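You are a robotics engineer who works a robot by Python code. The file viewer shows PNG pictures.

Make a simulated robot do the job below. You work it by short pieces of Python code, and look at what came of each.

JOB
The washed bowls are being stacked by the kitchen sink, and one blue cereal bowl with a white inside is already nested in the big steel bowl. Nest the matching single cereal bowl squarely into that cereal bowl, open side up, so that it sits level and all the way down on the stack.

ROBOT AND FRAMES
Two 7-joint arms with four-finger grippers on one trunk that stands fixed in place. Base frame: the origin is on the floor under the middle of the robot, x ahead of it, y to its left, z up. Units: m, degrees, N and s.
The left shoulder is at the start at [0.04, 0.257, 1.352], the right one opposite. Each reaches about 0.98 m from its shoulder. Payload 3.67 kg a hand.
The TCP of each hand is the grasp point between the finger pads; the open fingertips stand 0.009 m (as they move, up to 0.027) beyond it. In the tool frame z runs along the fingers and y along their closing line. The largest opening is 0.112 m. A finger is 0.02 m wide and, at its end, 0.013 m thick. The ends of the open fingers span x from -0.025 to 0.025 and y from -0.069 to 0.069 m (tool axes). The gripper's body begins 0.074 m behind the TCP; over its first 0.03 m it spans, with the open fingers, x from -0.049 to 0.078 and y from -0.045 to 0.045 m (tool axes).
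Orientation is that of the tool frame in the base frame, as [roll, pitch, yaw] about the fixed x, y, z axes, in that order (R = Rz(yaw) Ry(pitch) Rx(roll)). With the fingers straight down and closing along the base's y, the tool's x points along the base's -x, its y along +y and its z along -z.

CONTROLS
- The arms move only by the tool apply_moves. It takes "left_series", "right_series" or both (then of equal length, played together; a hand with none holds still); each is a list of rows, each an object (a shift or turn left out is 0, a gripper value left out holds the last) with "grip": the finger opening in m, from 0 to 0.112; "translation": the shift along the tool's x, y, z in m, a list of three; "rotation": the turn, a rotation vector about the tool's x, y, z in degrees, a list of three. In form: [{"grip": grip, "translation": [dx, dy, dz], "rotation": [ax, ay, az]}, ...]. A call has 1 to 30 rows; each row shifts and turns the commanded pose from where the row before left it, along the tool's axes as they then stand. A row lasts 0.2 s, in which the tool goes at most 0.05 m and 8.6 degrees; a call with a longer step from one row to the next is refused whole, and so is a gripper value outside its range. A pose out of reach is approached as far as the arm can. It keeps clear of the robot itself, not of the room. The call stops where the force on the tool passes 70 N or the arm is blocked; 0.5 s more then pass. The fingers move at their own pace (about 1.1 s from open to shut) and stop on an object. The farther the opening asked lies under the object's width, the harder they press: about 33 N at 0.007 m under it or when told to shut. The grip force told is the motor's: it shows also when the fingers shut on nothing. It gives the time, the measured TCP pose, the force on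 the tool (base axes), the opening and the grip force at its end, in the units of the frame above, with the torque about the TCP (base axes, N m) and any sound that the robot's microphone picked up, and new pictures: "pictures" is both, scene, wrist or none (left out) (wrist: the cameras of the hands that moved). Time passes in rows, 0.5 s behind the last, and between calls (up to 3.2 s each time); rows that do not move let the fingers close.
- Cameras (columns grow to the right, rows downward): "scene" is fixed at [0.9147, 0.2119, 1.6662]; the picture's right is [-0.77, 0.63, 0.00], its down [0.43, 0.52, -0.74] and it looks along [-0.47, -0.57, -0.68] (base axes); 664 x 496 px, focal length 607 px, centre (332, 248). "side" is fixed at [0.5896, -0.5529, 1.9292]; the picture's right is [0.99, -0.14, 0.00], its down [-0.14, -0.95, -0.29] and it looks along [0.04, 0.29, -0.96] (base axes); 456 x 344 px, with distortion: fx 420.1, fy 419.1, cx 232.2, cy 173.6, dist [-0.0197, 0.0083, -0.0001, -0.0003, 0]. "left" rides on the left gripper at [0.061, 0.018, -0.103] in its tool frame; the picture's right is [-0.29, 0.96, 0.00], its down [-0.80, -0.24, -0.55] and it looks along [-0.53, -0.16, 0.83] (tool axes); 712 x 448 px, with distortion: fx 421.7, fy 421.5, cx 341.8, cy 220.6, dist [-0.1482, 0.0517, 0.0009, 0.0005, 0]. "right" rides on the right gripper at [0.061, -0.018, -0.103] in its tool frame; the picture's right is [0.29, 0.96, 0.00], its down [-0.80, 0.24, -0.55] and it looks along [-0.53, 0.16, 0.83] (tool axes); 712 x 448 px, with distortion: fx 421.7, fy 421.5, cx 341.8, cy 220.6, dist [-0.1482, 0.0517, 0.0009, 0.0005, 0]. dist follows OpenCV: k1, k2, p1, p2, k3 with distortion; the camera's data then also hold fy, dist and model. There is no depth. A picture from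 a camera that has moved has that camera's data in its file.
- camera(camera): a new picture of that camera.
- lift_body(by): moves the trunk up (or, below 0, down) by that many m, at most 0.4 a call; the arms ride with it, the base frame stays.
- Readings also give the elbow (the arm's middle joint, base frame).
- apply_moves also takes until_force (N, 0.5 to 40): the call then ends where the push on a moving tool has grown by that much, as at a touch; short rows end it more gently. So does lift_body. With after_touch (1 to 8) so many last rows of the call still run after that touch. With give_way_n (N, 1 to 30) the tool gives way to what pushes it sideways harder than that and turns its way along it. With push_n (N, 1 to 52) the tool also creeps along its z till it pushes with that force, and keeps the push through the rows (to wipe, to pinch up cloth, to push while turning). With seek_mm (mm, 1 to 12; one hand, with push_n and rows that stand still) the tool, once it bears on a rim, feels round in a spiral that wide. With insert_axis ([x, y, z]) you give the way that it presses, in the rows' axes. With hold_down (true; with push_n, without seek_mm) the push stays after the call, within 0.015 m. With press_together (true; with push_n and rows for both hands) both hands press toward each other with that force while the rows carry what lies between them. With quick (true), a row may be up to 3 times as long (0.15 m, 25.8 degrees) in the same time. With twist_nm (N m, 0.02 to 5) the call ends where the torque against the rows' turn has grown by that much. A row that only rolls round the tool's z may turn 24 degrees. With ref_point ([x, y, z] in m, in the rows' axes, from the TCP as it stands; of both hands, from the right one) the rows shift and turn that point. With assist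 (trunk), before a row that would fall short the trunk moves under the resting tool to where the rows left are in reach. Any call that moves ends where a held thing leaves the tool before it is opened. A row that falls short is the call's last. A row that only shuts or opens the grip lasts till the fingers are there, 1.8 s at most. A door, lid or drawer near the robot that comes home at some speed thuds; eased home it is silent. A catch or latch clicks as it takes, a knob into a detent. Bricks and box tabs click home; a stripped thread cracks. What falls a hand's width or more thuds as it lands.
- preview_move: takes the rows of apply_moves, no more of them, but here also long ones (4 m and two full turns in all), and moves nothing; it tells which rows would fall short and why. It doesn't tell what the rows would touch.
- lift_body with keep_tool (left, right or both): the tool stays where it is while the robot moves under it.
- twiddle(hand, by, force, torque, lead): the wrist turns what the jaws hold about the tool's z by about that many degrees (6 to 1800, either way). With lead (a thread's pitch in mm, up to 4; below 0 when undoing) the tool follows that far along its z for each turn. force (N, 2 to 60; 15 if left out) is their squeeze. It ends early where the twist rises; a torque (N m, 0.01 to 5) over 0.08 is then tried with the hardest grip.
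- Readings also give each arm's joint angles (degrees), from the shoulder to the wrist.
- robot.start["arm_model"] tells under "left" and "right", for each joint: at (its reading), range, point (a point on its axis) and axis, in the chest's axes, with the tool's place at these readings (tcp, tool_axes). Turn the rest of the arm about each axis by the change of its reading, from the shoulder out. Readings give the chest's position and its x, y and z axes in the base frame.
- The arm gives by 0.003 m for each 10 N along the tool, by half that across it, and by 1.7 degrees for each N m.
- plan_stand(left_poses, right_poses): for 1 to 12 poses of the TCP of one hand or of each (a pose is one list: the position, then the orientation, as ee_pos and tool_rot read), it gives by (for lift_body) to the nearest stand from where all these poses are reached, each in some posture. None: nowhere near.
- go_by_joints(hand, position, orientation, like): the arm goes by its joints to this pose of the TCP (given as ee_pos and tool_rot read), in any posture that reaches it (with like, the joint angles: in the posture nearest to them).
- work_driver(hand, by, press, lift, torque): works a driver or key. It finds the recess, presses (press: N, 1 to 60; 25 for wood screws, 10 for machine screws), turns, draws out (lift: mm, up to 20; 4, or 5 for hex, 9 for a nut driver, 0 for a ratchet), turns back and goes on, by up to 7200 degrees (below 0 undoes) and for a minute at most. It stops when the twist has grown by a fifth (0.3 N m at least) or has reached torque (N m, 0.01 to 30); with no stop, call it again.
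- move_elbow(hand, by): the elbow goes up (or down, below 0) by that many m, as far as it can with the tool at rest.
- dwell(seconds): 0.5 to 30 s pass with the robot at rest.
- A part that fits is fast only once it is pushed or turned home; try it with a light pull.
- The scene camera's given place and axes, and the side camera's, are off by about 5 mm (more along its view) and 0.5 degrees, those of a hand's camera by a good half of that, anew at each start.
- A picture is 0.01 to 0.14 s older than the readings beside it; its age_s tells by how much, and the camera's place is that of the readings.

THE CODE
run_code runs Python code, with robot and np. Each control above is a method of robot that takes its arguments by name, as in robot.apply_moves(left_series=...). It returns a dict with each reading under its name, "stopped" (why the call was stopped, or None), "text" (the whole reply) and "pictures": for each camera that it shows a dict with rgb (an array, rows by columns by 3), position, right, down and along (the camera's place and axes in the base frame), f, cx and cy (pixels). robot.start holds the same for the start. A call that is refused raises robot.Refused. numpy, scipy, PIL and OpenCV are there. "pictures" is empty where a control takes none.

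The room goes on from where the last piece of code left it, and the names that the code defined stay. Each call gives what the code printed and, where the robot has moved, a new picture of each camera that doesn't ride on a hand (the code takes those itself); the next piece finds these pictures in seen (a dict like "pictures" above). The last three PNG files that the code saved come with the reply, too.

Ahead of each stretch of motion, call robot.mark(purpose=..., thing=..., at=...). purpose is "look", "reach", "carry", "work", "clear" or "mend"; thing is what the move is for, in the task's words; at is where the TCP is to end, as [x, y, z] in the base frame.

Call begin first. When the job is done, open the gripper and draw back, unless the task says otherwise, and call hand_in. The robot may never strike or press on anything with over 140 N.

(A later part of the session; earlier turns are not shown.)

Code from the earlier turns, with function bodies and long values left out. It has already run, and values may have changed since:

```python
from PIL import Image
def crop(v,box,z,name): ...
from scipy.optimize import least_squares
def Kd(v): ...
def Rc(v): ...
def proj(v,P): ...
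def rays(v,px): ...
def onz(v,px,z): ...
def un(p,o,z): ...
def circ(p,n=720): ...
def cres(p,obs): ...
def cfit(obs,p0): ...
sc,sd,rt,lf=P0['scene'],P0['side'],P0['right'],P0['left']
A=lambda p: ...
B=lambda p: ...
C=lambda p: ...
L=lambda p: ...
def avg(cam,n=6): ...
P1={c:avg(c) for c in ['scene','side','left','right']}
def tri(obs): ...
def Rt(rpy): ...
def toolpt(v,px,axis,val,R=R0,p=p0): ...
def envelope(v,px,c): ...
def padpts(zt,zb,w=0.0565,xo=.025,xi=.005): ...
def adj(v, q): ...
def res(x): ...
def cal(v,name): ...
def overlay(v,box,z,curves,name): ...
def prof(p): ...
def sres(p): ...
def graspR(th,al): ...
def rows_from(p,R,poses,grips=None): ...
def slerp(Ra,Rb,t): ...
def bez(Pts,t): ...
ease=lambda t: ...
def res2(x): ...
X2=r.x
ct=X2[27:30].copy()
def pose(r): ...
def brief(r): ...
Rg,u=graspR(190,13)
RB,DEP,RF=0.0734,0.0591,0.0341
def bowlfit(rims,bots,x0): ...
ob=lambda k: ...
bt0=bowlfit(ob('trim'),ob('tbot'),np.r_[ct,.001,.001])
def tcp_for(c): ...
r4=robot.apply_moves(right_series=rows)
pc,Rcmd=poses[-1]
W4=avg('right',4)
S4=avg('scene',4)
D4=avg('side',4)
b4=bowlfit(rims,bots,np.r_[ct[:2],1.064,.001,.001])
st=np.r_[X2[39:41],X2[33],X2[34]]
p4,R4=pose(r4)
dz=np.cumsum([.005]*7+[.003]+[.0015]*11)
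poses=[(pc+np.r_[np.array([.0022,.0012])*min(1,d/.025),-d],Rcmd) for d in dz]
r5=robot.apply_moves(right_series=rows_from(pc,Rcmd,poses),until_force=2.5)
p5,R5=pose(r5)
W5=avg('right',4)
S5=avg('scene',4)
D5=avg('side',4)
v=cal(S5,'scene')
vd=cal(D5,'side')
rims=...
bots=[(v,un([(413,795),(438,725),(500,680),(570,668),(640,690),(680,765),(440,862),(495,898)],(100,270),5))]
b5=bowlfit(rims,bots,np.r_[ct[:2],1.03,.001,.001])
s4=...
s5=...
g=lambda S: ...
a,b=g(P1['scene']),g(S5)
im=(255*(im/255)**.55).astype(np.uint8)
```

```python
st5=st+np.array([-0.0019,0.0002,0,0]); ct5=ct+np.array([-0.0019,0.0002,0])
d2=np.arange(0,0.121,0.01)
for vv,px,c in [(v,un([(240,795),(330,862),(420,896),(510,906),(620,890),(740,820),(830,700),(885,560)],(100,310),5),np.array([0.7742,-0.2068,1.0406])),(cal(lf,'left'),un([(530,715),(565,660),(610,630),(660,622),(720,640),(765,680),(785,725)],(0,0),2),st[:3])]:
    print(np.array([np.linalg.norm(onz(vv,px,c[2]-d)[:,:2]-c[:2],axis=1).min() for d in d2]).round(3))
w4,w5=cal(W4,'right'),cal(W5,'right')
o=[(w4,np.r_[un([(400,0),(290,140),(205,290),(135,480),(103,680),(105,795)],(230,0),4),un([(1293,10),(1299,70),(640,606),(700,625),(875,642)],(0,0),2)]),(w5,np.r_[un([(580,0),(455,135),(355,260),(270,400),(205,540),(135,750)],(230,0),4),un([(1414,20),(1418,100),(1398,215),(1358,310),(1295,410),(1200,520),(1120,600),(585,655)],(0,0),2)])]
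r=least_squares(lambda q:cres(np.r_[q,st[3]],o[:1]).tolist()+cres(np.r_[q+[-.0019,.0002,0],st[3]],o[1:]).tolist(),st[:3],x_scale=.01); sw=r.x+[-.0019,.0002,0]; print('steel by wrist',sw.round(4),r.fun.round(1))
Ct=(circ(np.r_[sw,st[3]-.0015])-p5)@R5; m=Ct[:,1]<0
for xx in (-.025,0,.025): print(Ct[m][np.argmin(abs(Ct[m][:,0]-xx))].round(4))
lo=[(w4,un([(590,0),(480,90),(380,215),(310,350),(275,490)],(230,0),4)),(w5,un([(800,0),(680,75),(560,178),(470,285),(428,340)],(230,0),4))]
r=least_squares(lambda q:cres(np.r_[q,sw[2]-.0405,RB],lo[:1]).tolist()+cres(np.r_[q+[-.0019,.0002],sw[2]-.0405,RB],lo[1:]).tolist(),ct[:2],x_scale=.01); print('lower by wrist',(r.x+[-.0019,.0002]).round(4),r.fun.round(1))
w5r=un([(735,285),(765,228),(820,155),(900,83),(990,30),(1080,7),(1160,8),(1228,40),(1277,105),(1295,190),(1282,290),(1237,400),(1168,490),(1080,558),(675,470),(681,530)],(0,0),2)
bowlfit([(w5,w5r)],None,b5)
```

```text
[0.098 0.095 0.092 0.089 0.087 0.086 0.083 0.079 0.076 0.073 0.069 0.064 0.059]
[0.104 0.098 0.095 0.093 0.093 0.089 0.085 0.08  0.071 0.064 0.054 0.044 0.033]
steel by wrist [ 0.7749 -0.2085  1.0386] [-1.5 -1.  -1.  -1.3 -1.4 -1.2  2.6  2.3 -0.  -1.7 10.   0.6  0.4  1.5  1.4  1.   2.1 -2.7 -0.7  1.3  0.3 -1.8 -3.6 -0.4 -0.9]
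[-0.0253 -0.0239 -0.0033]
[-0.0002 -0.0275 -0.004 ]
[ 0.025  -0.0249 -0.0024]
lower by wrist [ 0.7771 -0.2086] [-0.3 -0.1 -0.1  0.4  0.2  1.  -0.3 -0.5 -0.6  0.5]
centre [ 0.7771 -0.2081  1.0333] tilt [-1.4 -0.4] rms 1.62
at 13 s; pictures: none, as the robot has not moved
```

```python
import time,os,shutil
print(os.cpu_count(),shutil.which('gcc'))
def mirror(p): p=np.array(p); return np.r_[(-p[:,0]+1j*p[:,1]),(p[:,0]+1j*p[:,1])[::-1]]
class SDF:
    def __init__(s,V,rad,closed=False,h=0.0002):
        s.h=h; s.o=V.real.min()-.008+1j*(V.imag.min()-.008); s.nx=int((np.ptp(V.real)+.016)/h); s.nz=int((np.ptp(V.imag)+.016)/h)
        G=(s.o+h*(np.arange(s.nx)[:,None]+1j*np.arange(s.nz)[None])).ravel(); W=np.r_[V,V[:1]] if closed else V
        best=np.full(G.shape,9+0j); ins=np.ones(G.shape,bool)
        for a,b in zip(W,W[1:]):
            w=(G-a)/(b-a); e=G-a-np.clip(w.real,0,1)*(b-a); m=abs(e)<abs(best); best[m]=e[m]; ins&=w.imag>0
        d=abs(best); nn=best/(d+1e-12)
        if closed: d[ins]*=-1; nn[ins]*=-1
        s.n=nn; s.c=d-rad-(G*nn.conj()).real
    def __call__(s,p):
        q=(p-s.o)/s.h; i=np.clip((q.real+.5).astype(int),0,s.nx-1)*s.nz+np.clip((q.imag+.5).astype(int),0,s.nz-1)
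        n=s.n[i]; return s.c[i]+(p*n.conj()).real,n
rw=.0022
PROF={'3':[(.0729,-.0022),(.0670,-.022),(.0550,-.043),(.034,-.0625)],'5':[(.0729,-.0022),(.0697,-.0135),(.0650,-.026),(.058,-.039),(.048,-.051),(.034,-.0625)],'2':[(.0729,-.0022),(.0630,-.034),(.034,-.0625)]}
STV=mirror([(.0987,0),(.088,-.04),(.076,-.08),(.062,-.1067)])+.065j; STS=SDF(STV,.0015)
FV=np.array([0+0j,.013+0j,.022+.046j,.02+.054j,0+.054j]); FS=SDF(FV,0,True)
def sim(pk,h,sx,phi,qo,mu,mup,cd,wdir=0.,mus=.3):
    h,sx,phi,qo,mu,mup,cd,wdir,mus=[np.array(a,float) for a in np.broadcast_arrays(h,sx,phi,qo,mu,mup,cd,wdir,mus)]; N=len(h)
    BV=mirror(PROF[pk])+.037j; BS=SDF(BV,rw); dt=2e-4
    m=np.array([.31,.31,.25])[:,None]; I=m*np.array([.0019,.0019,.004])[:,None]
    h0=np.maximum(h,.034); s0=np.where(h<.034,.003,sx)
    al=np.radians(19.7+phi); ea=np.exp(1j*al)
    P=np.zeros((3,N),complex);A=np.zeros((3,N));V=P.copy();Wv=A.copy()
    A[0]=np.radians(phi); P[0]=(-.0729+s0+1j*h0)+(.0729-.037j)*np.exp(1j*A[0]); P[1]=-.037j; P[2]=.0405j-.065j
    q=np.full(N,.0035);qv=np.zeros(N); S={}
    def tip(t):
        f=ease(np.clip((t-.05)/.35,0,1)); w=max(0,t-.8); w=.1*(w-.08*(1-np.exp(-w/.08)))
        return -.0729+s0+(sx-s0)*f+1j*(h0+(h-h0)*f)-.0145j*ea+w*1j*ea*np.exp(-1j*np.radians(wdir))
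    def force(key,d,n,vr,mu_,k,c):
        vv=vr*n.conj(); fn=np.where(d<0,np.maximum(-k*d-c*vv.real,0),0); lim=mu_[:,None]*fn
        s=np.clip(S.get(key,0)-k*vv.imag*dt,-lim,lim); S[key]=s
        return (fn+1j*np.clip(s-c*vv.imag,-lim,lim))*n
    out=[]
    for it in range(int(1.3/dt)):
        t=it*dt; E=np.exp(1j*A); Fo=m*(-9.81j)*np.ones(N); To=np.zeros((3,N))
        Rr=[BV*E[0][:,None],BV*E[1][:,None],STV*E[2][:,None]]; Pw=[Rr[i]+P[i][:,None] for i in range(3)]; Vw=[V[i][:,None]+1j*Wv[i][:,None]*Rr[i] for i in range(3)]
        def add(i,p,f): Fo[i]+=f.sum(1); To[i]+=((p-P[i][:,None]).conj()*f).imag.sum(1)
        def vs(key,p,vp,rad,j,sd,mu_,k,c):
            r=p-P[j][:,None]; d,n=sd(r/E[j][:,None]); f=force(key,d-rad,n*E[j][:,None],vp-V[j][:,None]-1j*Wv[j][:,None]*r,mu_,k,c); add(j,p,-f); return f
        add(0,Pw[0],vs('ul',Pw[0],Vw[0],rw,1,BS,mu,6e4,70)); add(1,Pw[1],vs('lu',Pw[1],Vw[1],rw,0,BS,mu,6e4,70)); add(1,Pw[1],vs('ls',Pw[1],Vw[1],rw,2,STS,np.maximum(mu,mus),6e4,70))
        pf=Pw[2][:,3:5]; add(2,pf,force('sg',pf.imag-(.0405-.1067),1j+0*pf,Vw[2][:,3:5],mus+.05,6e4,70))
        tp=tip(t); tv=(tip(t+dt)-tp)/dt; fq=0
        for sg in(-1,1):
            o=(tp+sg*q/2*ea)[:,None]; ov=(tv+sg*qv/2*ea)[:,None]
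            f=vs(('t',sg),o,ov,0,0,BS,mup,3e4,50).sum(1)
            for i,sl_,rad in([(0,slice(0,2),rw)]+([(2,slice(0,1),.0015+.0033)] if sg<0 else [])):
                p=Pw[i][:,sl_]; l=(p-o)/ea[:,None]; l=l if sg>0 else -l.conj(); d,n=FS(l); n=(n if sg>0 else -n.conj())*ea[:,None]
                g=force(('p',sg,i),d-rad,n,Vw[i][:,sl_]-ov,mup*(1 if i==0 else .6),3e4,50); add(i,p,g); f=f-g.sum(1)
            fq=fq+sg*(f/ea).real/2
        qc=np.minimum(-.0042+.1*max(0,t-.45),qo-.0042)
        qv+=dt*(np.clip(4700*(qc-q),-33,33)+fq-cd*qv)/.3; q+=dt*qv
        V+=dt*Fo/m; Wv+=dt*To/I; P+=dt*V; A+=dt*Wv
        if it in(int(.44/dt),int(.79/dt)): out.append(np.degrees(A[:2]).copy())
    return dict(pre=out[0],mid=out[1],tilt=np.degrees(A),dz=(P[0]-P[1]).imag,xl=P[1].real,xs=P[2].real)
cases=[(.046,0,0,.022),(.04,0,0,.018),(.04,.004,0,.018),(.034,.003,0,.015),(.034,.003,0,.022),(.034,.007,0,.018),(.034,.005,3,.018),(.029,.006,0,.015),(.029,.006,0,.022),(.025,.0085,0,.015),(.021,.011,0,.015)]
mus_=[.15,.25,.35,.5,.7]
def run(cases,pk,mup=1.,cd=80,wdir=0):
    G=np.array([c+(m_,) for c in cases for m_ in mus_]); t0=time.time(); o=sim(pk,*G.T,mup,cd,wdir); k=len(mus_); print(pk,mup,cd,wdir,'time',round(time.time()-t0))
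    for i,c in enumerate(cases):
        z=slice(i*k,i*k+k); print(c,'pre',o['pre'][0][z][2].round(1),'low',o['pre'][1][z].round(0),'mid',o['mid'][0][z].round(0),'END',o['tilt'][0][z].round(1),'dz',(o['dz'][z][2]*1e3).round(1),'xl,xs',(o['xl'][z][2]*1e3).round(1),(o['xs'][z][2]*1e3).round(1))
run(cases,'3')
```

```text
2 None
3 1.0 80 0 time 4
(0.046, 0, 0, 0.022) pre 0.2 low [0. 0. 0. 0. 0.] mid [-7. -8. -7. -8. -8.] END [-8.5 -8.9 -8.5 -8.9 -8.6] dz 16.3 xl,xs -5.1 -4.2
(0.04, 0, 0, 0.018) pre 0.2 low [0. 0. 0. 0. 0.] mid [-10. -10.  -9.  -9.  -9.] END [-10.  -10.1  -8.7  -8.3  -7.6] dz 16.4 xl,xs -1.7 -5.5
(0.04, 0.004, 0, 0.018) pre 0.2 low [0. 0. 0. 0. 0.] mid [ -9. -10. -11. -10.  -9.] END [-9.2 -8.7 -7.9 -6.9 -5.8] dz 16.3 xl,xs 0.1 -1.8
(0.034, 0.003, 0, 0.015) pre 0.2 low [0. 0. 0. 0. 0.] mid [-9. -9. -9. -9. -8.] END [-10.2  -7.7  -6.4  -5.7  -4.8] dz 16.1 xl,xs -1.8 -4.5
(0.034, 0.003, 0, 0.022) pre 0.2 low [0. 0. 0. 0. 0.] mid [-7. -7. -7. -6. -6.] END [-10.4  -8.7  -7.   -5.6  -4.6] dz 16.1 xl,xs -4.6 -8.2
(0.034, 0.007, 0, 0.018) pre 0.2 low [0. 0. 0. 0. 0.] mid [-8. -8. -8. -7. -4.] END [-13.   -3.3  -3.1  -1.9   1.1] dz 15.7 xl,xs -2.1 -2.5
(0.034, 0.005, 3, 0.018) pre 3.2 low [-0. -0. -0. -0. -0.] mid [-7. -7. -7. -7. -7.] END [-12.9  -3.3  -2.9  -3.   -2.3] dz 15.6 xl,xs -2.9 -5.8
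(0.029, 0.006, 0, 0.015) pre 0.8 low [0. 0. 0. 0. 0.] mid [-6. -6. -6. -5. -3.] END [-14.8  -1.   -1.1  -0.1   2. ] dz 15.1 xl,xs -3.0 -4.6
(0.029, 0.006, 0, 0.022) pre 0.8 low [0. 0. 0. 0. 0.] mid [-3. -3. -3. -2.  1.] END [-14.2  -2.   -1.   -0.1   3.1] dz 15.0 xl,xs -7.1 -8.5
(0.025, 0.0085, 0, 0.015) pre 1.8 low [ 0. -1. -2. -3. -3.] mid [-4. -4. -2. -1.  0.] END [-14.1  -2.6   1.8   4.7   5.9] dz 15.3 xl,xs -3.1 -4.3
(0.021, 0.011, 0, 0.015) pre 1.3 low [-3. -5. -6. -6. -6.] mid [1. 1. 1. 2. 3.] END [-13.4  -2.9   1.    6.5   9. ] dz 15.1 xl,xs -4.3 -4.2
at 13 s; pictures: none, as the robot has not moved
```

```python
def sim(pk,h,sx,phi,qo,rot,mu,mup,cd,mus):
    h,sx,phi,qo,rot,mu,mup,cd,mus=[np.array(a,float) for a in np.broadcast_arrays(h,sx,phi,qo,rot,mu,mup,cd,mus)]; N=len(h)
    BV=mirror(PROF[pk])+.037j; BS=SDF(BV,rw); dt=2e-4
    m=np.array([.31,.31,.25])[:,None]; I=m*np.array([.0019,.0019,.004])[:,None]
    h0=np.maximum(h,.034); s0=np.where(h<.034,.003,sx)
    ea0=np.exp(1j*np.radians(19.7+phi))
    P=np.zeros((3,N),complex);A=np.zeros((3,N));V=P.copy();Wv=A.copy()
    A[0]=np.radians(phi); P[0]=(-.0729+s0+1j*h0)+(.0729-.037j)*np.exp(1j*A[0]); P[1]=-.037j; P[2]=.0405j-.065j
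    q=np.full(N,.0035);qv=np.zeros(N); S={}
    def tip(t):
        f=ease(np.clip((t-.05)/.55,0,1)); w=max(0,t-1.4); w=.1*(w-.08*(1-np.exp(-w/.08)))
        tp=-.0729+s0+(sx-s0)*f+1j*(h0+(h-h0)*f)-.0145j*ea0; pv=-.095+.0405j
        e=np.exp(-1j*np.radians(rot)*ease(np.clip((t-.95)/.4,0,1))); ea=ea0*e
        return pv+(tp-pv)*e+w*1j*ea*np.exp(.12j),ea
    def force(key,d,n,vr,mu_,k,c):
        vv=vr*n.conj(); fn=np.where(d<0,np.maximum(-k*d-c*vv.real,0),0); lim=mu_[:,None]*fn
        s=np.clip(S.get(key,0)-k*vv.imag*dt,-lim,lim); S[key]=s
        return (fn+1j*np.clip(s-c*vv.imag,-lim,lim))*n
    out=[]
    for it in range(int(1.9/dt)):
        t=it*dt; E=np.exp(1j*A); Fo=m*(-9.81j)*np.ones(N); To=np.zeros((3,N))
        Rr=[BV*E[0][:,None],BV*E[1][:,None],STV*E[2][:,None]]; Pw=[Rr[i]+P[i][:,None] for i in range(3)]; Vw=[V[i][:,None]+1j*Wv[i][:,None]*Rr[i] for i in range(3)]
        def add(i,p,f): Fo[i]+=f.sum(1); To[i]+=((p-P[i][:,None]).conj()*f).imag.sum(1)
        def vs(key,p,vp,rad,j,sd,mu_,k,c):
            r=p-P[j][:,None]; d,n=sd(r/E[j][:,None]); f=force(key,d-rad,n*E[j][:,None],vp-V[j][:,None]-1j*Wv[j][:,None]*r,mu_,k,c); add(j,p,-f); return f
        add(0,Pw[0],vs('ul',Pw[0],Vw[0],rw,1,BS,mu,6e4,70)); add(1,Pw[1],vs('lu',Pw[1],Vw[1],rw,0,BS,mu,6e4,70)); add(1,Pw[1],vs('ls',Pw[1],Vw[1],rw,2,STS,np.maximum(mu,mus),6e4,70))
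        pf=Pw[2][:,3:5]; add(2,pf,force('sg',pf.imag-(.0405-.1067),1j+0*pf,Vw[2][:,3:5],mus+.05,6e4,70))
        tp,ea=tip(t); tp2,ea2=tip(t+dt); tv=(tp2-tp)/dt; om=np.angle(ea2/ea)/dt; fq=0; ft=0
        for sg in(-1,1):
            o=(tp+sg*q/2*ea)[:,None]; ov=(tv+sg*qv/2*ea)[:,None]
            f=vs(('t',sg),o,ov,0,0,BS,mup,3e4,50).sum(1)
            for i,sl_,rad in([(0,slice(0,2),rw)]+([(2,slice(0,1),.0015+.0033)] if sg<0 else [])):
                p=Pw[i][:,sl_]; l=(p-o)/ea[:,None]; l=l if sg>0 else -l.conj(); d,n=FS(l); n=(n if sg>0 else -n.conj())*ea[:,None]
                g=force(('p',sg,i),d-rad,n,Vw[i][:,sl_]-ov-1j*om[:,None]*(p-o),mup*(1 if i==0 else .6),3e4,50); add(i,p,g); f=f-g.sum(1)
            fq=fq+sg*(f/ea).real/2; ft=ft+f
        qc=np.minimum(-.0042+.1*max(0,t-.65),qo-.0042)
        qv+=dt*(np.clip(4700*(qc-q),-33,33)+fq-cd*qv)/.3; q+=dt*qv
        V+=dt*Fo/m; Wv+=dt*To/I; P+=dt*V; A+=dt*Wv
        if it in(int(.64/dt),int(.94/dt)): out.append((np.degrees(A).copy(),ft))
    return dict(pre=out[0][0],f=out[0][1],mid=out[1][0],tilt=np.degrees(A),dz=(P[0]-P[1]).imag,xl=P[1].real,xs=P[2].real)
def run(cases,pk,mup=1.,cd=80,mus=.3):
    G=np.array([c+(m_,) for c in cases for m_ in mus_]); t0=time.time(); o=sim(pk,*G.T,mup,cd,mus); k=len(mus_); print(pk,mup,cd,mus,'time',round(time.time()-t0))
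    for i,c in enumerate(cases):
        z=slice(i*k,i*k+k); print(c,'F',o['f'][z][2].round(1),'low',o['pre'][1][z].round(0),'mid',o['mid'][0][z].round(0),o['mid'][1][z].round(0),'END',o['tilt'][0][z].round(1),'xl,xs',(o['xl'][z][2]*1e3).round(1),(o['xs'][z][2]*1e3).round(1))
cases=[c+(r_,) for c in[(.032,.007,0,.014),(.029,.007,0,.014),(.029,.009,0,.014),(.026,.008,0,.014),(.026,.011,0,.014),(.026,.008,-3,.014),(.023,.010,-3,.014)] for r_ in(0,11)]
for pk in '352': run(cases,pk)
run(cases,'3',mup=.8,cd=250,mus=.15)
```

```text
, 0, 0.014, 11) F (0.2+0.3j) low [-0. -1. -1. -2. -2.] mid [-5. -4. -4. -3. -1.] [-3. -4. -6. -6. -6.] END [-2.5 -0.4  1.6  3.4  4.9] xl,xs -1.5 -3.4
(0.026, 0.011, 0, 0.014, 0) F (-1-2.1j) low [-1. -2. -2. -4. -5.] mid [-5. -4. -4. -3. -0.] [-4. -6. -6. -7. -8.] END [-14.3  -0.2   1.3   4.7   7.4] xl,xs 0.5 -0.9
(0.026, 0.011, 0, 0.014, 11) F (-1-2.1j) low [-1. -2. -2. -4. -5.] mid [-5. -4. -4. -3. -0.] [-4. -6. -6. -7. -8.] END [-3.8 -0.2  2.3  4.7  7.5] xl,xs 1.9 -0.6
(0.026, 0.008, -3, 0.014, 0) F (-1-2j) low [-3. -2. -2. -4. -4.] mid [-5. -5. -4. -2. -0.] [-3. -4. -5. -6. -6.] END [-13.8  -0.4   0.7   3.8   5.7] xl,xs -1.3 -2.3
(0.026, 0.008, -3, 0.014, 11) F (-1-2j) low [-3. -2. -2. -4. -4.] mid [-5. -5. -4. -2. -0.] [-3. -4. -5. -6. -6.] END [-1.9 -0.4  0.7  3.9  5.8] xl,xs 0.4 -1.6
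(0.023, 0.01, -3, 0.014, 0) F (-0.9-2.1j) low [-5. -5. -6. -6. -6.] mid [-3. -2. -1. -0.  1.] [-4. -5. -6. -6. -7.] END [-14.2  -0.5   4.8   6.1   7.4] xl,xs -2.0 -1.8
(0.023, 0.01, -3, 0.014, 11) F (-0.9-2.1j) low [-5. -5. -6. -6. -6.] mid [-3. -2. -1. -0.  1.] [-4. -5. -6. -6. -7.] END [-0.9 -0.4  4.9  6.1  7.5] xl,xs -0.5 -1.3
5 1.0 80 0.3 time 7
(0.032, 0.007, 0, 0.014, 0) F (-0.4-3.5j) low [-0. -0. -0. -0. -0.] mid [-9. -9. -9. -8. -6.] [-4. -5. -6. -6. -6.] END [-3.7 -3.4 -3.2 -2.1  0.2] xl,xs -1.9 -1.5
(0.032, 0.007, 0, 0.014, 11) F (-0.4-3.5j) low [-0. -0. -0. -0. -0.] mid [-9. -9. -9. -8. -6.] [-4. -5. -6. -6. -6.] END [-6.1 -3.6 -3.2 -2.1  0.2] xl,xs -0.5 -1.1
(0.029, 0.007, 0, 0.014, 0) F (-1.2-2.4j) low [-0. -0. -0. -1. -1.] mid [-9. -8. -8. -7. -5.] [-5. -5. -6. -7. -6.] END [-4.9 -2.9 -1.  -0.5  1.8] xl,xs -2.8 -3.3
(0.029, 0.007, 0, 0.014, 11) F (-1.2-2.4j) low [-0. -0. -0. -1. -1.] mid [-9. -8. -8. -7. -5.] [-5. -5. -6. -7. -6.] END [-9.5 -2.7 -1.3 -0.5  1.8] xl,xs -2.1 -2.6
(0.029, 0.009, 0, 0.014, 0) F (-1.2-2.3j) low [-0. -0. -0. -2. -2.] mid [-9. -8. -7. -6. -4.] [-3. -4. -6. -7. -7.] END [-5.9 -3.7 -1.2  0.5  2.9] xl,xs 0.8 -1.2
(0.029, 0.009, 0, 0.014, 11) F (-1.2-2.3j) low [-0. -0. -0. -2. -2.] mid [-9. -8. -7. -6. -4.] [-3. -4. -6. -7. -7.] END [-5.5 -4.  -1.4  0.5  2.9] xl,xs 1.9 -0.9
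(0.026, 0.008, 0, 0.014, 0) F (0.1+0.1j) low [-0. -1. -1. -2. -2.] mid [-6. -5. -5. -4. -2.] [-4. -4. -6. -6. -7.] END [-6.5 -2.9 -0.4  2.3  4. ] xl,xs -2.0 -4.0
(0.026, 0.008, 0, 0.014, 11) F (0.1+0.1j) low [-0. -1. -1. -2. -2.] mid [-6. -5. -5. -4. -2.] [-4. -4. -6. -6. -7.] END [-6.3 -1.6  0.2  2.3  4.1] xl,xs -1.0 -3.3
(0.026, 0.011, 0, 0.014, 0) F (-1-2.1j) low [-0. -4. -4. -4. -4.] mid [-5. -5. -4. -3. -2.] [-3. -7. -8. -8. -8.] END [-11.4   0.3   3.3   4.5   5.7] xl,xs -2.5 -1.2
(0.026, 0.011, 0, 0.014, 11) F (-1-2.1j) low [-0. -4. -4. -4. -4.] mid [-5. -5. -4. -3. -2.] [-3. -7. -8. -8. -8.] END [-2.9  0.7  3.4  4.5  5.8] xl,xs -0.9 -0.9
(0.026, 0.008, -3, 0.014, 0) F (-1-2j) low [-3. -3. -3. -3. -3.] mid [-6. -5. -5. -4. -1.] [-4. -5. -6. -6. -6.] END [-8.1 -0.7  0.5  2.4  4.8] xl,xs -2.0 -2.2
(0.026, 0.008, -3, 0.014, 11) F (-1-2j) low [-3. -3. -3. -3. -3.] mid [-6. -5. -5. -4. -1.] [-4. -5. -6. -6. -6.] END [-5.2 -0.4  1.   2.4  4.9] xl,xs -1.1 -1.7
(0.023, 0.01, -3, 0.014, 0) F (-1-2.1j) low [-3. -5. -5. -6. -6.] mid [-5. -3. -2. -1.  1.] [-1. -4. -6. -6. -7.] END [-9.9 -0.1  3.1  5.5  7.5] xl,xs -1.4 -1.9
(0.023, 0.01, -3, 0.014, 11) F (-1-2.1j) low [-3. -5. -5. -6. -6.] mid [-5. -3. -2. -1.  1.] [-1. -4. -6. -6. -7.] END [-4.   0.4  3.1  5.6  7.6] xl,xs 0.5 -1.2
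2 1.0 80 0.3 time 6
(0.032, 0.007, 0, 0.014, 0) F (-1.2-2.6j) low [-0. -0. -0. -2. -2.] mid [-7. -9. -9. -9. -8.] [-0. -3. -4. -6. -6.] END [-7.1 -5.7 -4.4 -3.  -1.9] xl,xs 1.1 -1.3
(0.032, 0.007, 0, 0.014, 11) F (-1.2-2.6j) low [-0. -0. -0. -2. -2.] mid [-7. -9. -9. -9. -8.] [-0. -3. -4. -6. -6.] END [-6.7 -6.  -4.9 -3.  -1.9] xl,xs 2.1 -0.8
(0.029, 0.007, 0, 0.014, 0) F (-1.2-2.2j) low [-0. -0. -1. -3. -3.] mid [-7. -7. -7. -7. -7.] [-1. -2. -4. -6. -6.] END [-7.4 -4.9 -2.2 -1.1 -0.4] xl,xs 0.0 -3.3
(0.029, 0.007, 0, 0.014, 11) F (-1.2-2.2j) low [-0. -0. -1. -3. -3.] mid [-7. -7. -7. -7. -7.] [-1. -2. -4. -6. -6.] END [-6.  -5.1 -3.1 -1.1 -0.4] xl,xs 0.7 -2.4
(0.029, 0.009, 0, 0.014, 0) F (-1.2-2.2j) low [-0. -0. -2. -4. -4.] mid [-6. -7. -7. -7. -5.] [ 0. -1. -5. -7. -7.] END [-5.9 -5.5 -1.5  0.3  2. ] xl,xs 1.7 -1.2
(0.029, 0.009, 0, 0.014, 11) F (-1.2-2.2j) low [-0. -0. -2. -4. -4.] mid [-6. -7. -7. -7. -5.] [ 0. -1. -5. -7. -7.] END [-5.  -5.5 -2.2  0.3  2. ] xl,xs 2.8 -0.7
(0.026, 0.008, 0, 0.014, 0) F (0.2+0.5j) low [-0. -0. -3. -4. -4.] mid [-5. -5. -5. -3. -2.] [-0. -1. -5. -6. -6.] END [-7.8 -6.   0.1  2.4  4.3] xl,xs -1.5 -4.1
(0.026, 0.008, 0, 0.014, 11) F (0.2+0.5j) low [-0. -0. -3. -4. -4.] mid [-5. -5. -5. -3. -2.] [-0. -1. -5. -6. -6.] END [-3.6 -4.2  0.   2.2  4.4] xl,xs -0.5 -3.4
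(0.026, 0.011, 0, 0.014, 0) F (-1.1-2.2j) low [-0. -0. -5. -7. -7.] mid [-5. -5. -5. -2. -0.] [-0. -1. -6. -8. -8.] END [-7.5 -6.3 -0.1  5.6  7.6] xl,xs 0.9 -1.1
(0.026, 0.011, 0, 0.014, 11) F (-1.1-2.2j) low [-0. -0. -5. -7. -7.] mid [-5. -5. -5. -2. -0.] [-0. -1. -6. -8. -8.] END [-4.4 -4.4 -0.   6.1  7.7] xl,xs 2.5 -0.6
(0.026, 0.008, -3, 0.014, 0) F (-1.3-2.1j) low [-0. -0. -4. -5. -5.] mid [-5. -5. -6. -5. -3.] [ 0. -1. -5. -6. -6.] END [-5.  -4.2 -0.3  1.2  2.8] xl,xs -0.8 -2.2
(0.026, 0.008, -3, 0.014, 11) F (-1.3-2.1j) low [-0. -0. -4. -5. -5.] mid [-5. -5. -6. -5. -3.] [ 0. -1. -5. -6. -6.] END [-4.2 -4.1 -0.9  1.5  3. ] xl,xs 0.2 -1.6
(0.023, 0.01, -3, 0.014, 0) F (-1.2-2j) low [-0. -0. -6. -8. -8.] mid [-3. -4. -2. -1. -0.] [ 0. -0. -5. -7. -7.] END [-3.3 -3.2 -0.1  5.   5.9] xl,xs -0.7 -1.8
(0.023, 0.01, -3, 0.014, 11) F (-1.2-2j) low [-0. -0. -6. -8. -8.] mid [-3. -4. -2. -1. -0.] [ 0. -0. -5. -7. -7.] END [-2.2 -2.8 -0.2  5.6  6.2] xl,xs 1.1 -1.2
3 0.8 250 0.15 time 7
(0.032, 0.007, 0, 0.014, 0) F -3j low [-0.  0. -0. -0. -0.] mid [-6. -7. -8. -5. -0.] [ 0. -4. -6. -6. -7.] END [-6.5 -2.6 -1.6  1.2  6.8] xl,xs -2.4 -2.6
(0.032, 0.007, 0, 0.014, 11) F -3j low [-0.  0. -0. -0. -0.] mid [-6. -7. -8. -5. -0.] [ 0. -4. -6. -6. -7.] END [-6.5 -3.  -1.7  1.2  6.8] xl,xs -0.7 -1.7
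(0.029, 0.007, 0, 0.014, 0) F (-1.2-2.5j) low [-0. -0. -0. -0. -0.] mid [-7. -5. -6. -4.  1.] [ 0. -3. -6. -7. -7.] END [-9.7 -1.5 -0.   3.5  7.9] xl,xs -3.7 -4.5
(0.029, 0.007, 0, 0.014, 11) F (-1.2-2.5j) low [-0. -0. -0. -0. -0.] mid [-7. -5. -6. -4.  1.] [ 0. -3. -6. -7. -7.] END [-7.1 -1.9 -0.   3.5  8. ] xl,xs -1.9 -3.3
(0.029, 0.009, 0, 0.014, 0) F (-1.2-2.2j) low [-0. -0. -0. -1. -0.] mid [-7. -6. -6. -4.  0.] [ 0. -3. -6. -7. -7.] END [-9.8 -2.  -0.3  2.7  7.3] xl,xs -1.2 -2.4
(0.029, 0.009, 0, 0.014, 11) F (-1.2-2.2j) low [-0. -0. -0. -1. -0.] mid [-7. -6. -6. -4.  0.] [ 0. -3. -6. -7. -7.] END [-6.9 -2.2 -0.3  2.7  7.4] xl,xs 0.7 -1.3
(0.026, 0.008, 0, 0.014, 0) F (-1-2j) low [-0. -0. -2. -2. -2.] mid [-4. -5. -4. -2.  1.] [ 0. -3. -7. -8. -8.] END [-10.2  -3.5   2.5   5.6   8.8] xl,xs -4.6 -5.5
(0.026, 0.008, 0, 0.014, 11) F (-1-2j) low [-0. -0. -2. -2. -2.] mid [-4. -5. -4. -2.  1.] [ 0. -3. -7. -8. -8.] END [-4.9 -2.   3.   5.6  8.8] xl,xs -3.0 -4.2
(0.026, 0.011, 0, 0.014, 0) F (-1-2j) low [-0. -0. -2. -2. -3.] mid [-5. -5. -4. -2.  1.] [ 0. -3. -7. -8. -8.] END [-11.   -6.9   1.8   5.6   8.8] xl,xs -0.2 -1.9
(0.026, 0.011, 0, 0.014, 11) F (-1-2j) low [-0. -0. -2. -2. -3.] mid [-5. -5. -4. -2.  1.] [ 0. -3. -7. -8. -8.] END [-5.3 -2.3  2.2  5.6  8.9] xl,xs 0.9 -1.2
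(0.026, 0.008, -3, 0.014, 0) F (-1-2j) low [-0. -0. -2. -3. -3.] mid [-6. -4. -3. -1.  1.] [ 0. -0. -6. -6. -6.] END [-6.3 -3.7  2.   5.1  7.1] xl,xs -2.6 -3.4
(0.026, 0.008, -3, 0.014, 11) F (-1-2j) low [-0. -0. -2. -3. -3.] mid [-6. -4. -3. -1.  1.] [ 0. -0. -6. -6. -6.] END [-6.3 -3.6  2.3  5.   7.1] xl,xs -0.9 -2.1
(0.023, 0.01, -3, 0.014, 0) F (-0.9-2j) low [-0. -0. -5. -5. -5.] mid [-5. -5. -1. -0.  1.] [ 0.  0. -6. -6. -6.] END [-7.6 -6.7  5.   6.   7.4] xl,xs -2.9 -3.1
(0.023, 0.01, -3, 0.014, 11) F (-0.9-2j) low [-0. -0. -5. -5. -5.] mid [-5. -5. -1. -0.  1.] [ 0.  0. -6. -6. -6.] END [-5.5 -5.1  4.9  6.   7.5] xl,xs -1.1 -1.9
at 13 s; pictures: none, as the robot has not moved
```

```python
pc,Rcmd=p5.copy(),R5.copy()
dv=-u*0.0055+np.array([0,-0.0005,-0.006])
poses=[(pc+dv*t,Rcmd) for t in (.3,.55,.8,1)]
robot.mark(purpose='carry',thing='single cereal bowl',at=poses[-1][0].round(4).tolist())
r6=robot.apply_moves(right_series=rows_from(pc,Rcmd,poses),until_force=4); brief(r6)
p6,R6=pose(r6); print(p6-p5)
def look():
    W=avg('right',4); crop({'rgb':(255*(W['rgb']/255.)**.7).astype(np.uint8)},(0,0,712,448),2,'b.png')
    S=avg('scene',6); crop({'rgb':(255*(S['rgb']/255.)**.7).astype(np.uint8)},(100,270,320,496),5,'a.png')
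    D=avg('side',6); crop({'rgb':(255*(D['rgb']/255.)**.7).astype(np.uint8)},(240,80,350,190),8,'c.png'); return W,S,D
W6,S6,D6=look()
```

```text
{'stopped': None, 't': 14.5, 'right_ee_pos': [0.7111, -0.2237, 1.0387], 'right_tool_rot': [160.2, -1.4, 100.2], 'right_ft_force': [-1.0, -0.5, -3.0], 'right_moment': [-0.05, 0.23, -0.01], 'right_gripper_width': 0.0085, 'right_grip_force': 32.5, 'right_joint angles': [45.4, 29.1, -36.7, 84.2, 41.8, -88.2, 108.8], 'right_elbow': [0.2819, -0.4096, 1.1488], "right joints allow a turn about the tool's z of": [100.0, -290.0]}
[ 0.0048 -0.0016 -0.0054]
at 14 s; pictures: scene, side, b.png, a.png, c.png
```

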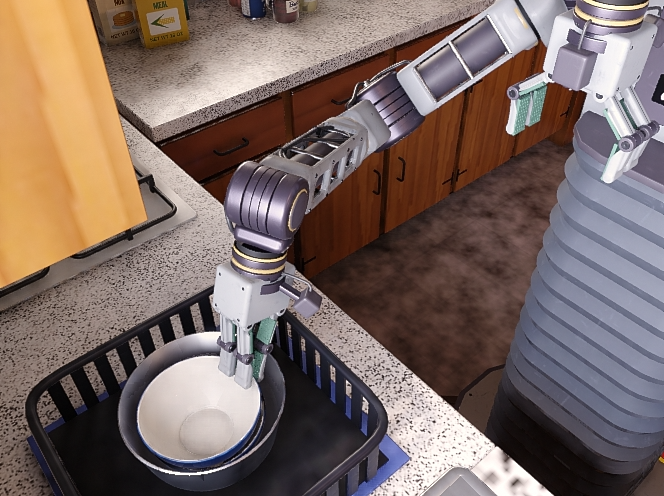

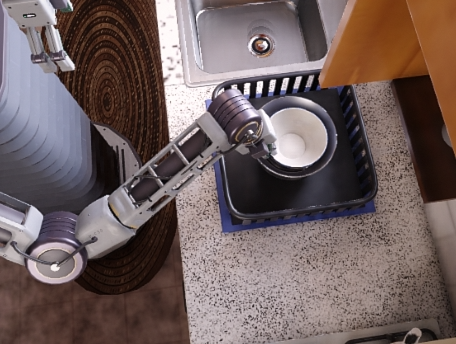

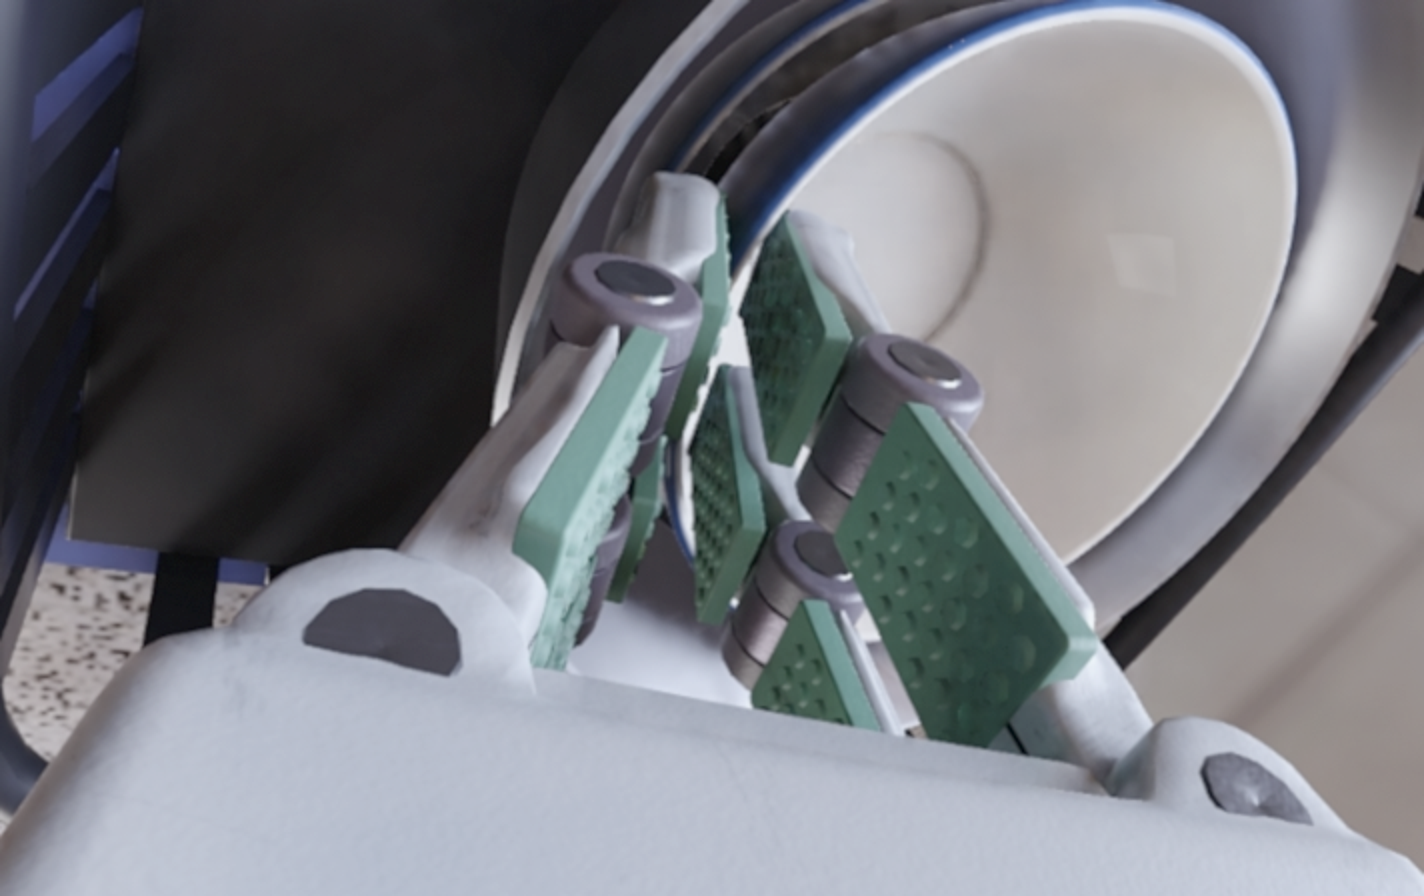

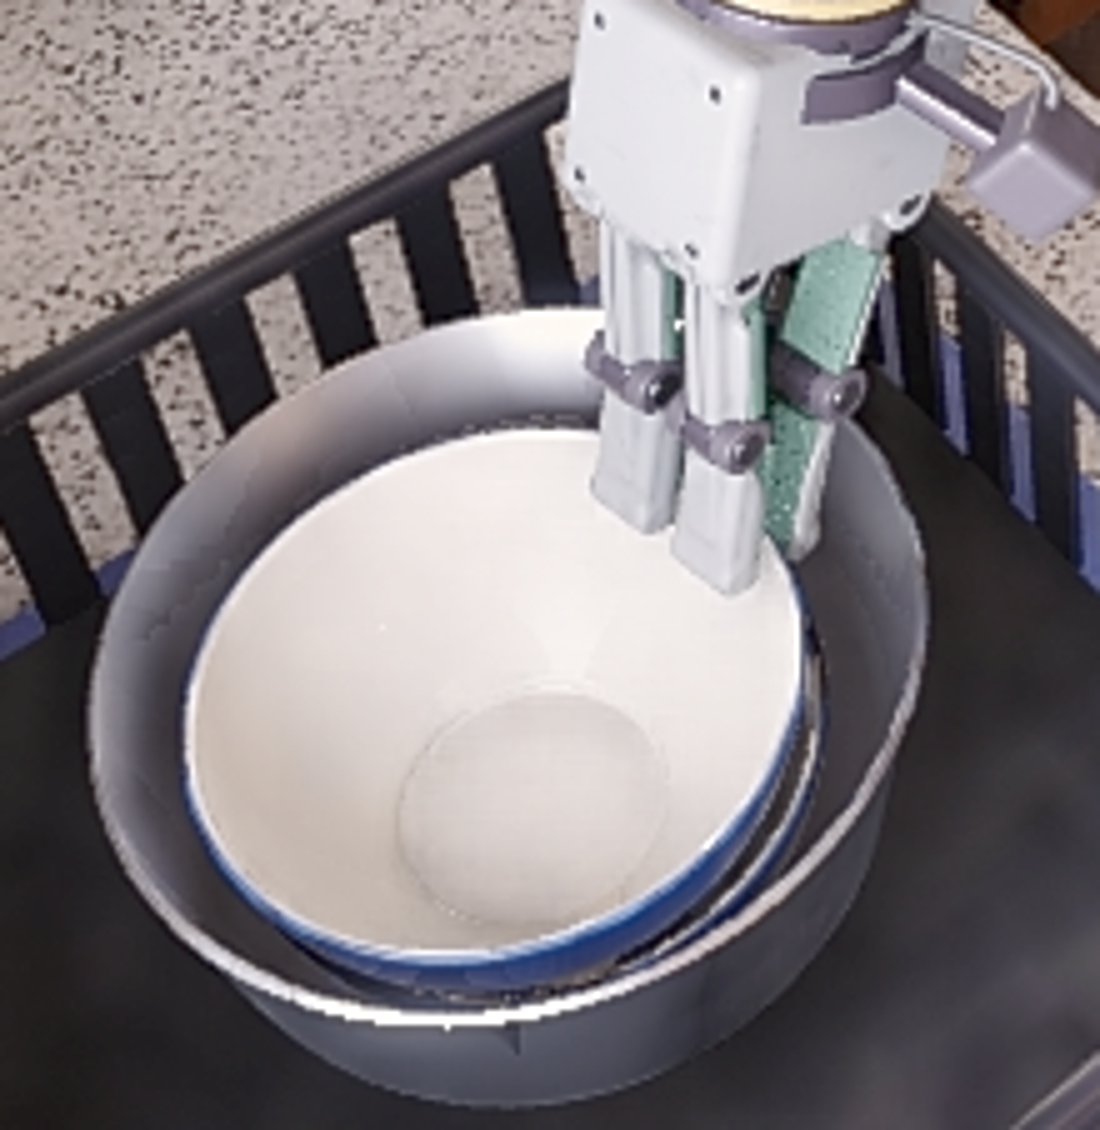

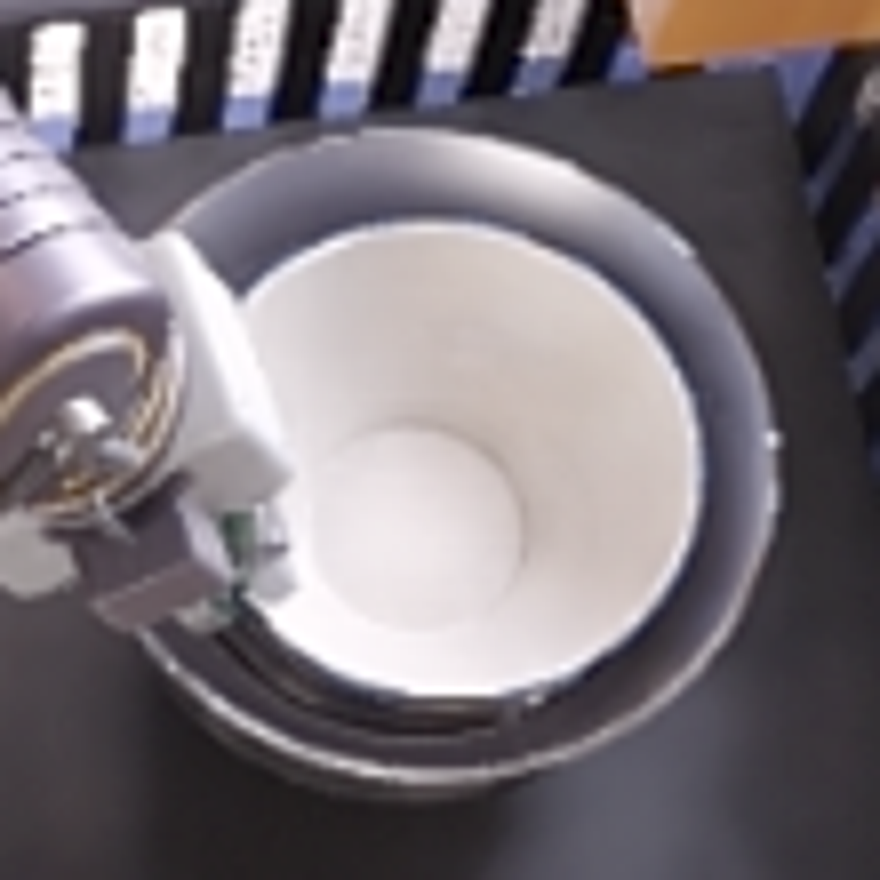

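```python
def side_by(Sa,Sb,box,z,name,gam=.6):
    ims=[Image.fromarray((255*(S['rgb']/255.)**gam).astype(np.uint8)).crop(box) for S in (Sa,Sb)]
    w,h=ims[0].size; o=Image.new('RGB',(2*w*z,h*z))
    for i,im in enumerate(ims): o.paste(im.resize((w*z,h*z),Image.BICUBIC),(i*w*z,0))
    o.save(name)
side_by(S5,S6,(205,385,280,480),10,'a.png')
w6=cal(W6,'right')
cl=np.array([0.7771,-0.2086,sw[2]-.0405,RB])
for w,nme in((w5,'b.png'),(w6,'c.png')):
    w=dict(w); w['rgb']=(255*(w['rgb']/255.)**.6).astype(np.uint8)
    overlay(w,(230,0,470,220),4,[(circ(cl,200),'yellow'),(circ(np.r_[sw,st[3]],200),'cyan')],nme)
```

```text
at 14 s; pictures: a.png, b.png, c.png
```

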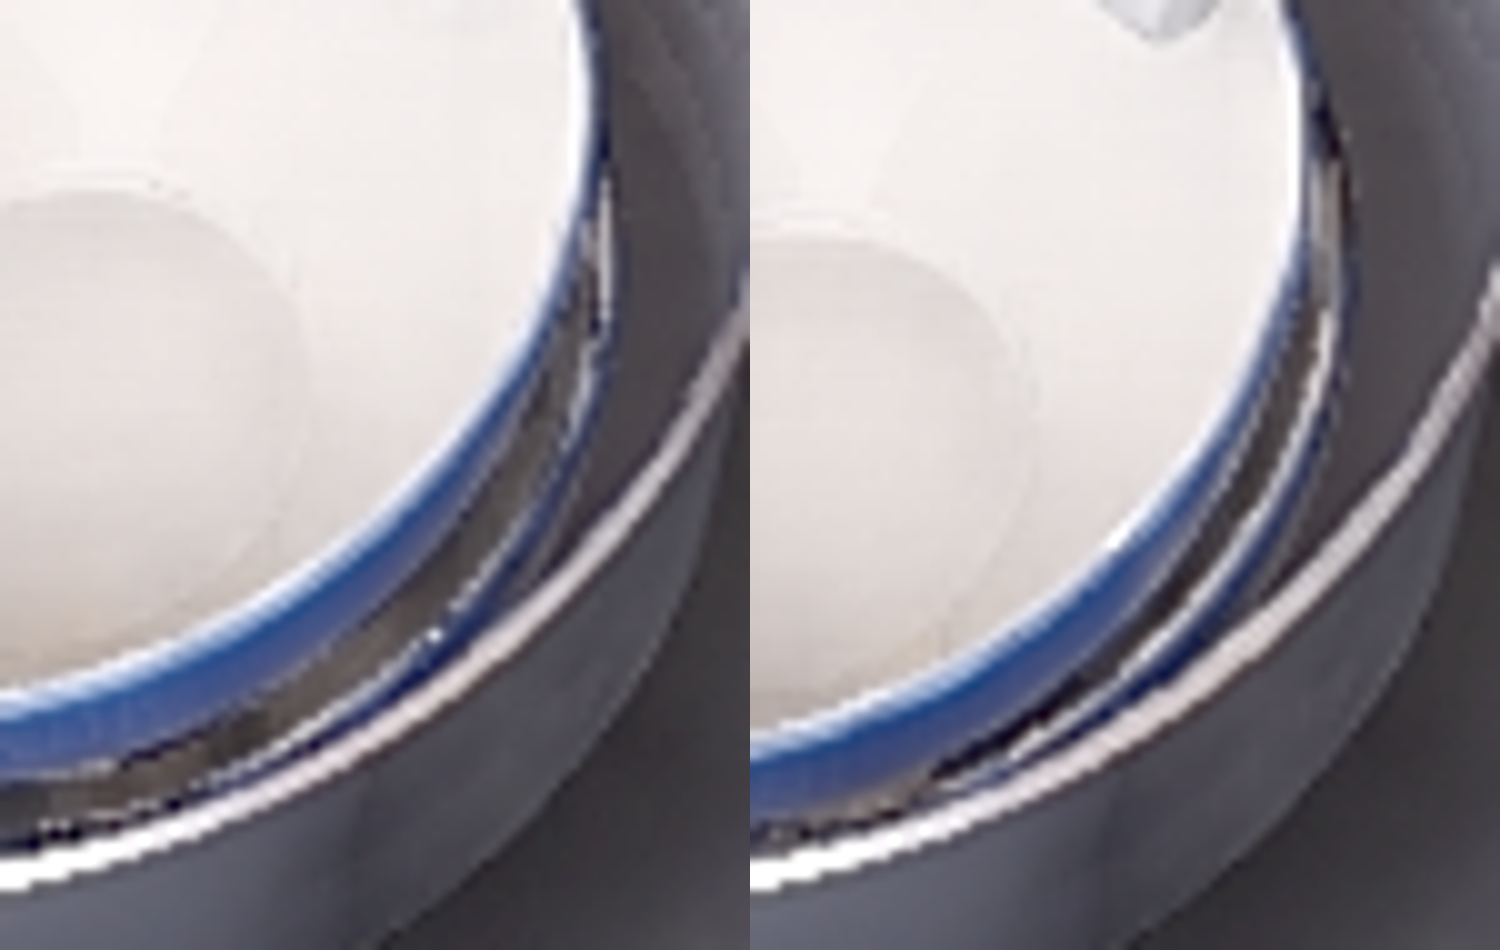

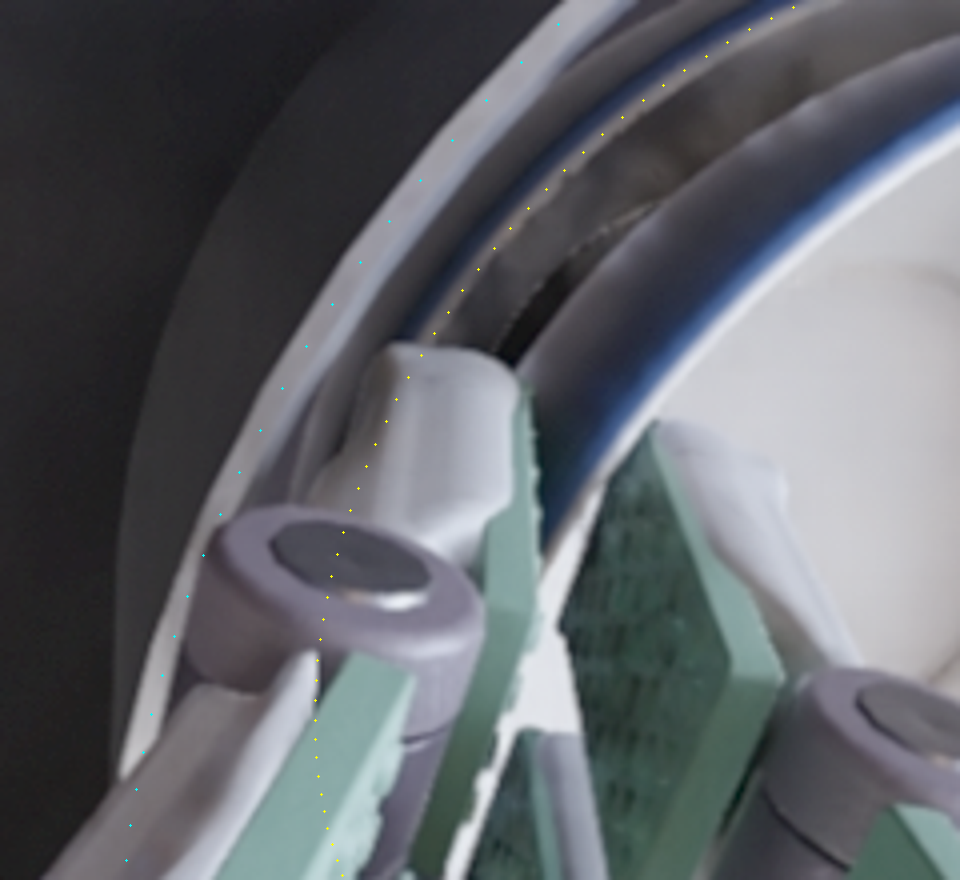

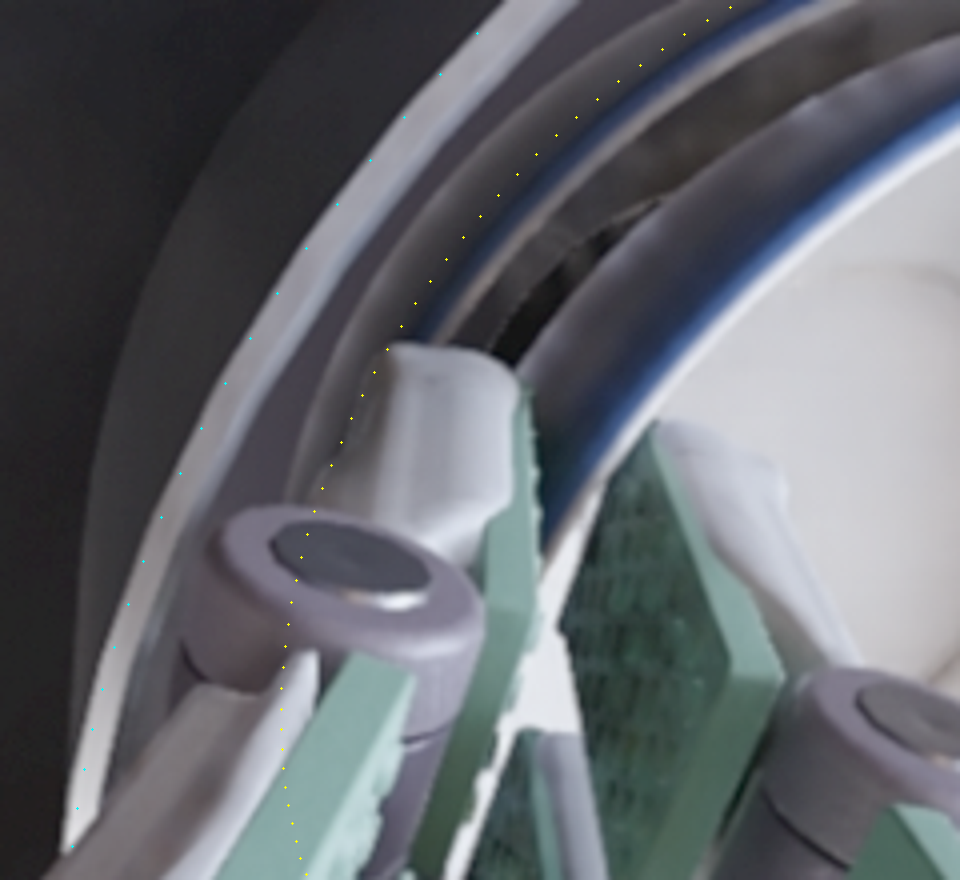

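```python
robot.mark(purpose='clear',thing='single cereal bowl',at=p6.tolist())
r7=robot.apply_moves(right_series=[{'grip':0.014},{'grip':0.014}]); brief(r7); print(r7['text'][-300:])
W7,S7,D7=look()
```

```text
{'stopped': None, 't': 15.1, 'right_ee_pos': [0.711, -0.2219, 1.0387], 'right_tool_rot': [160.3, -1.2, 100.2], 'right_ft_force': [-0.9, 0.7, 0.0], 'right_mean force': [-0.34, 0.08, -0.88], 'right_moment': [-0.02, 0.05, -0.06], 'right_gripper_width': 0.0141, 'right_grip_force': 0.1, 'right_joint angles': [45.5, 29.0, -36.8, 84.1, 41.6, -88.4, 108.9], 'right_elbow': [0.2831, -0.4106, 1.1473], "right joints allow a turn about the tool's z of": [100.0, -290.0]}
-36.8, 84.1, 41.6, -88.4, 108.9]
right_elbow: [0.2831, -0.4106, 1.1473]
right joints allow a turn about the tool's z of: [100.0, -290.0]
trunk travel left (down, up): [-0.471, 0.043]
chest position: [0.0071, -0.0019, 1.3546]
chest axes: [[1.0, 0.0, -0.0047], [0.0, 1.0, 0.001], [0.0047, -0.001, 1.0]]
at 15 s; pictures: scene, side, b.png, a.png, c.png
```

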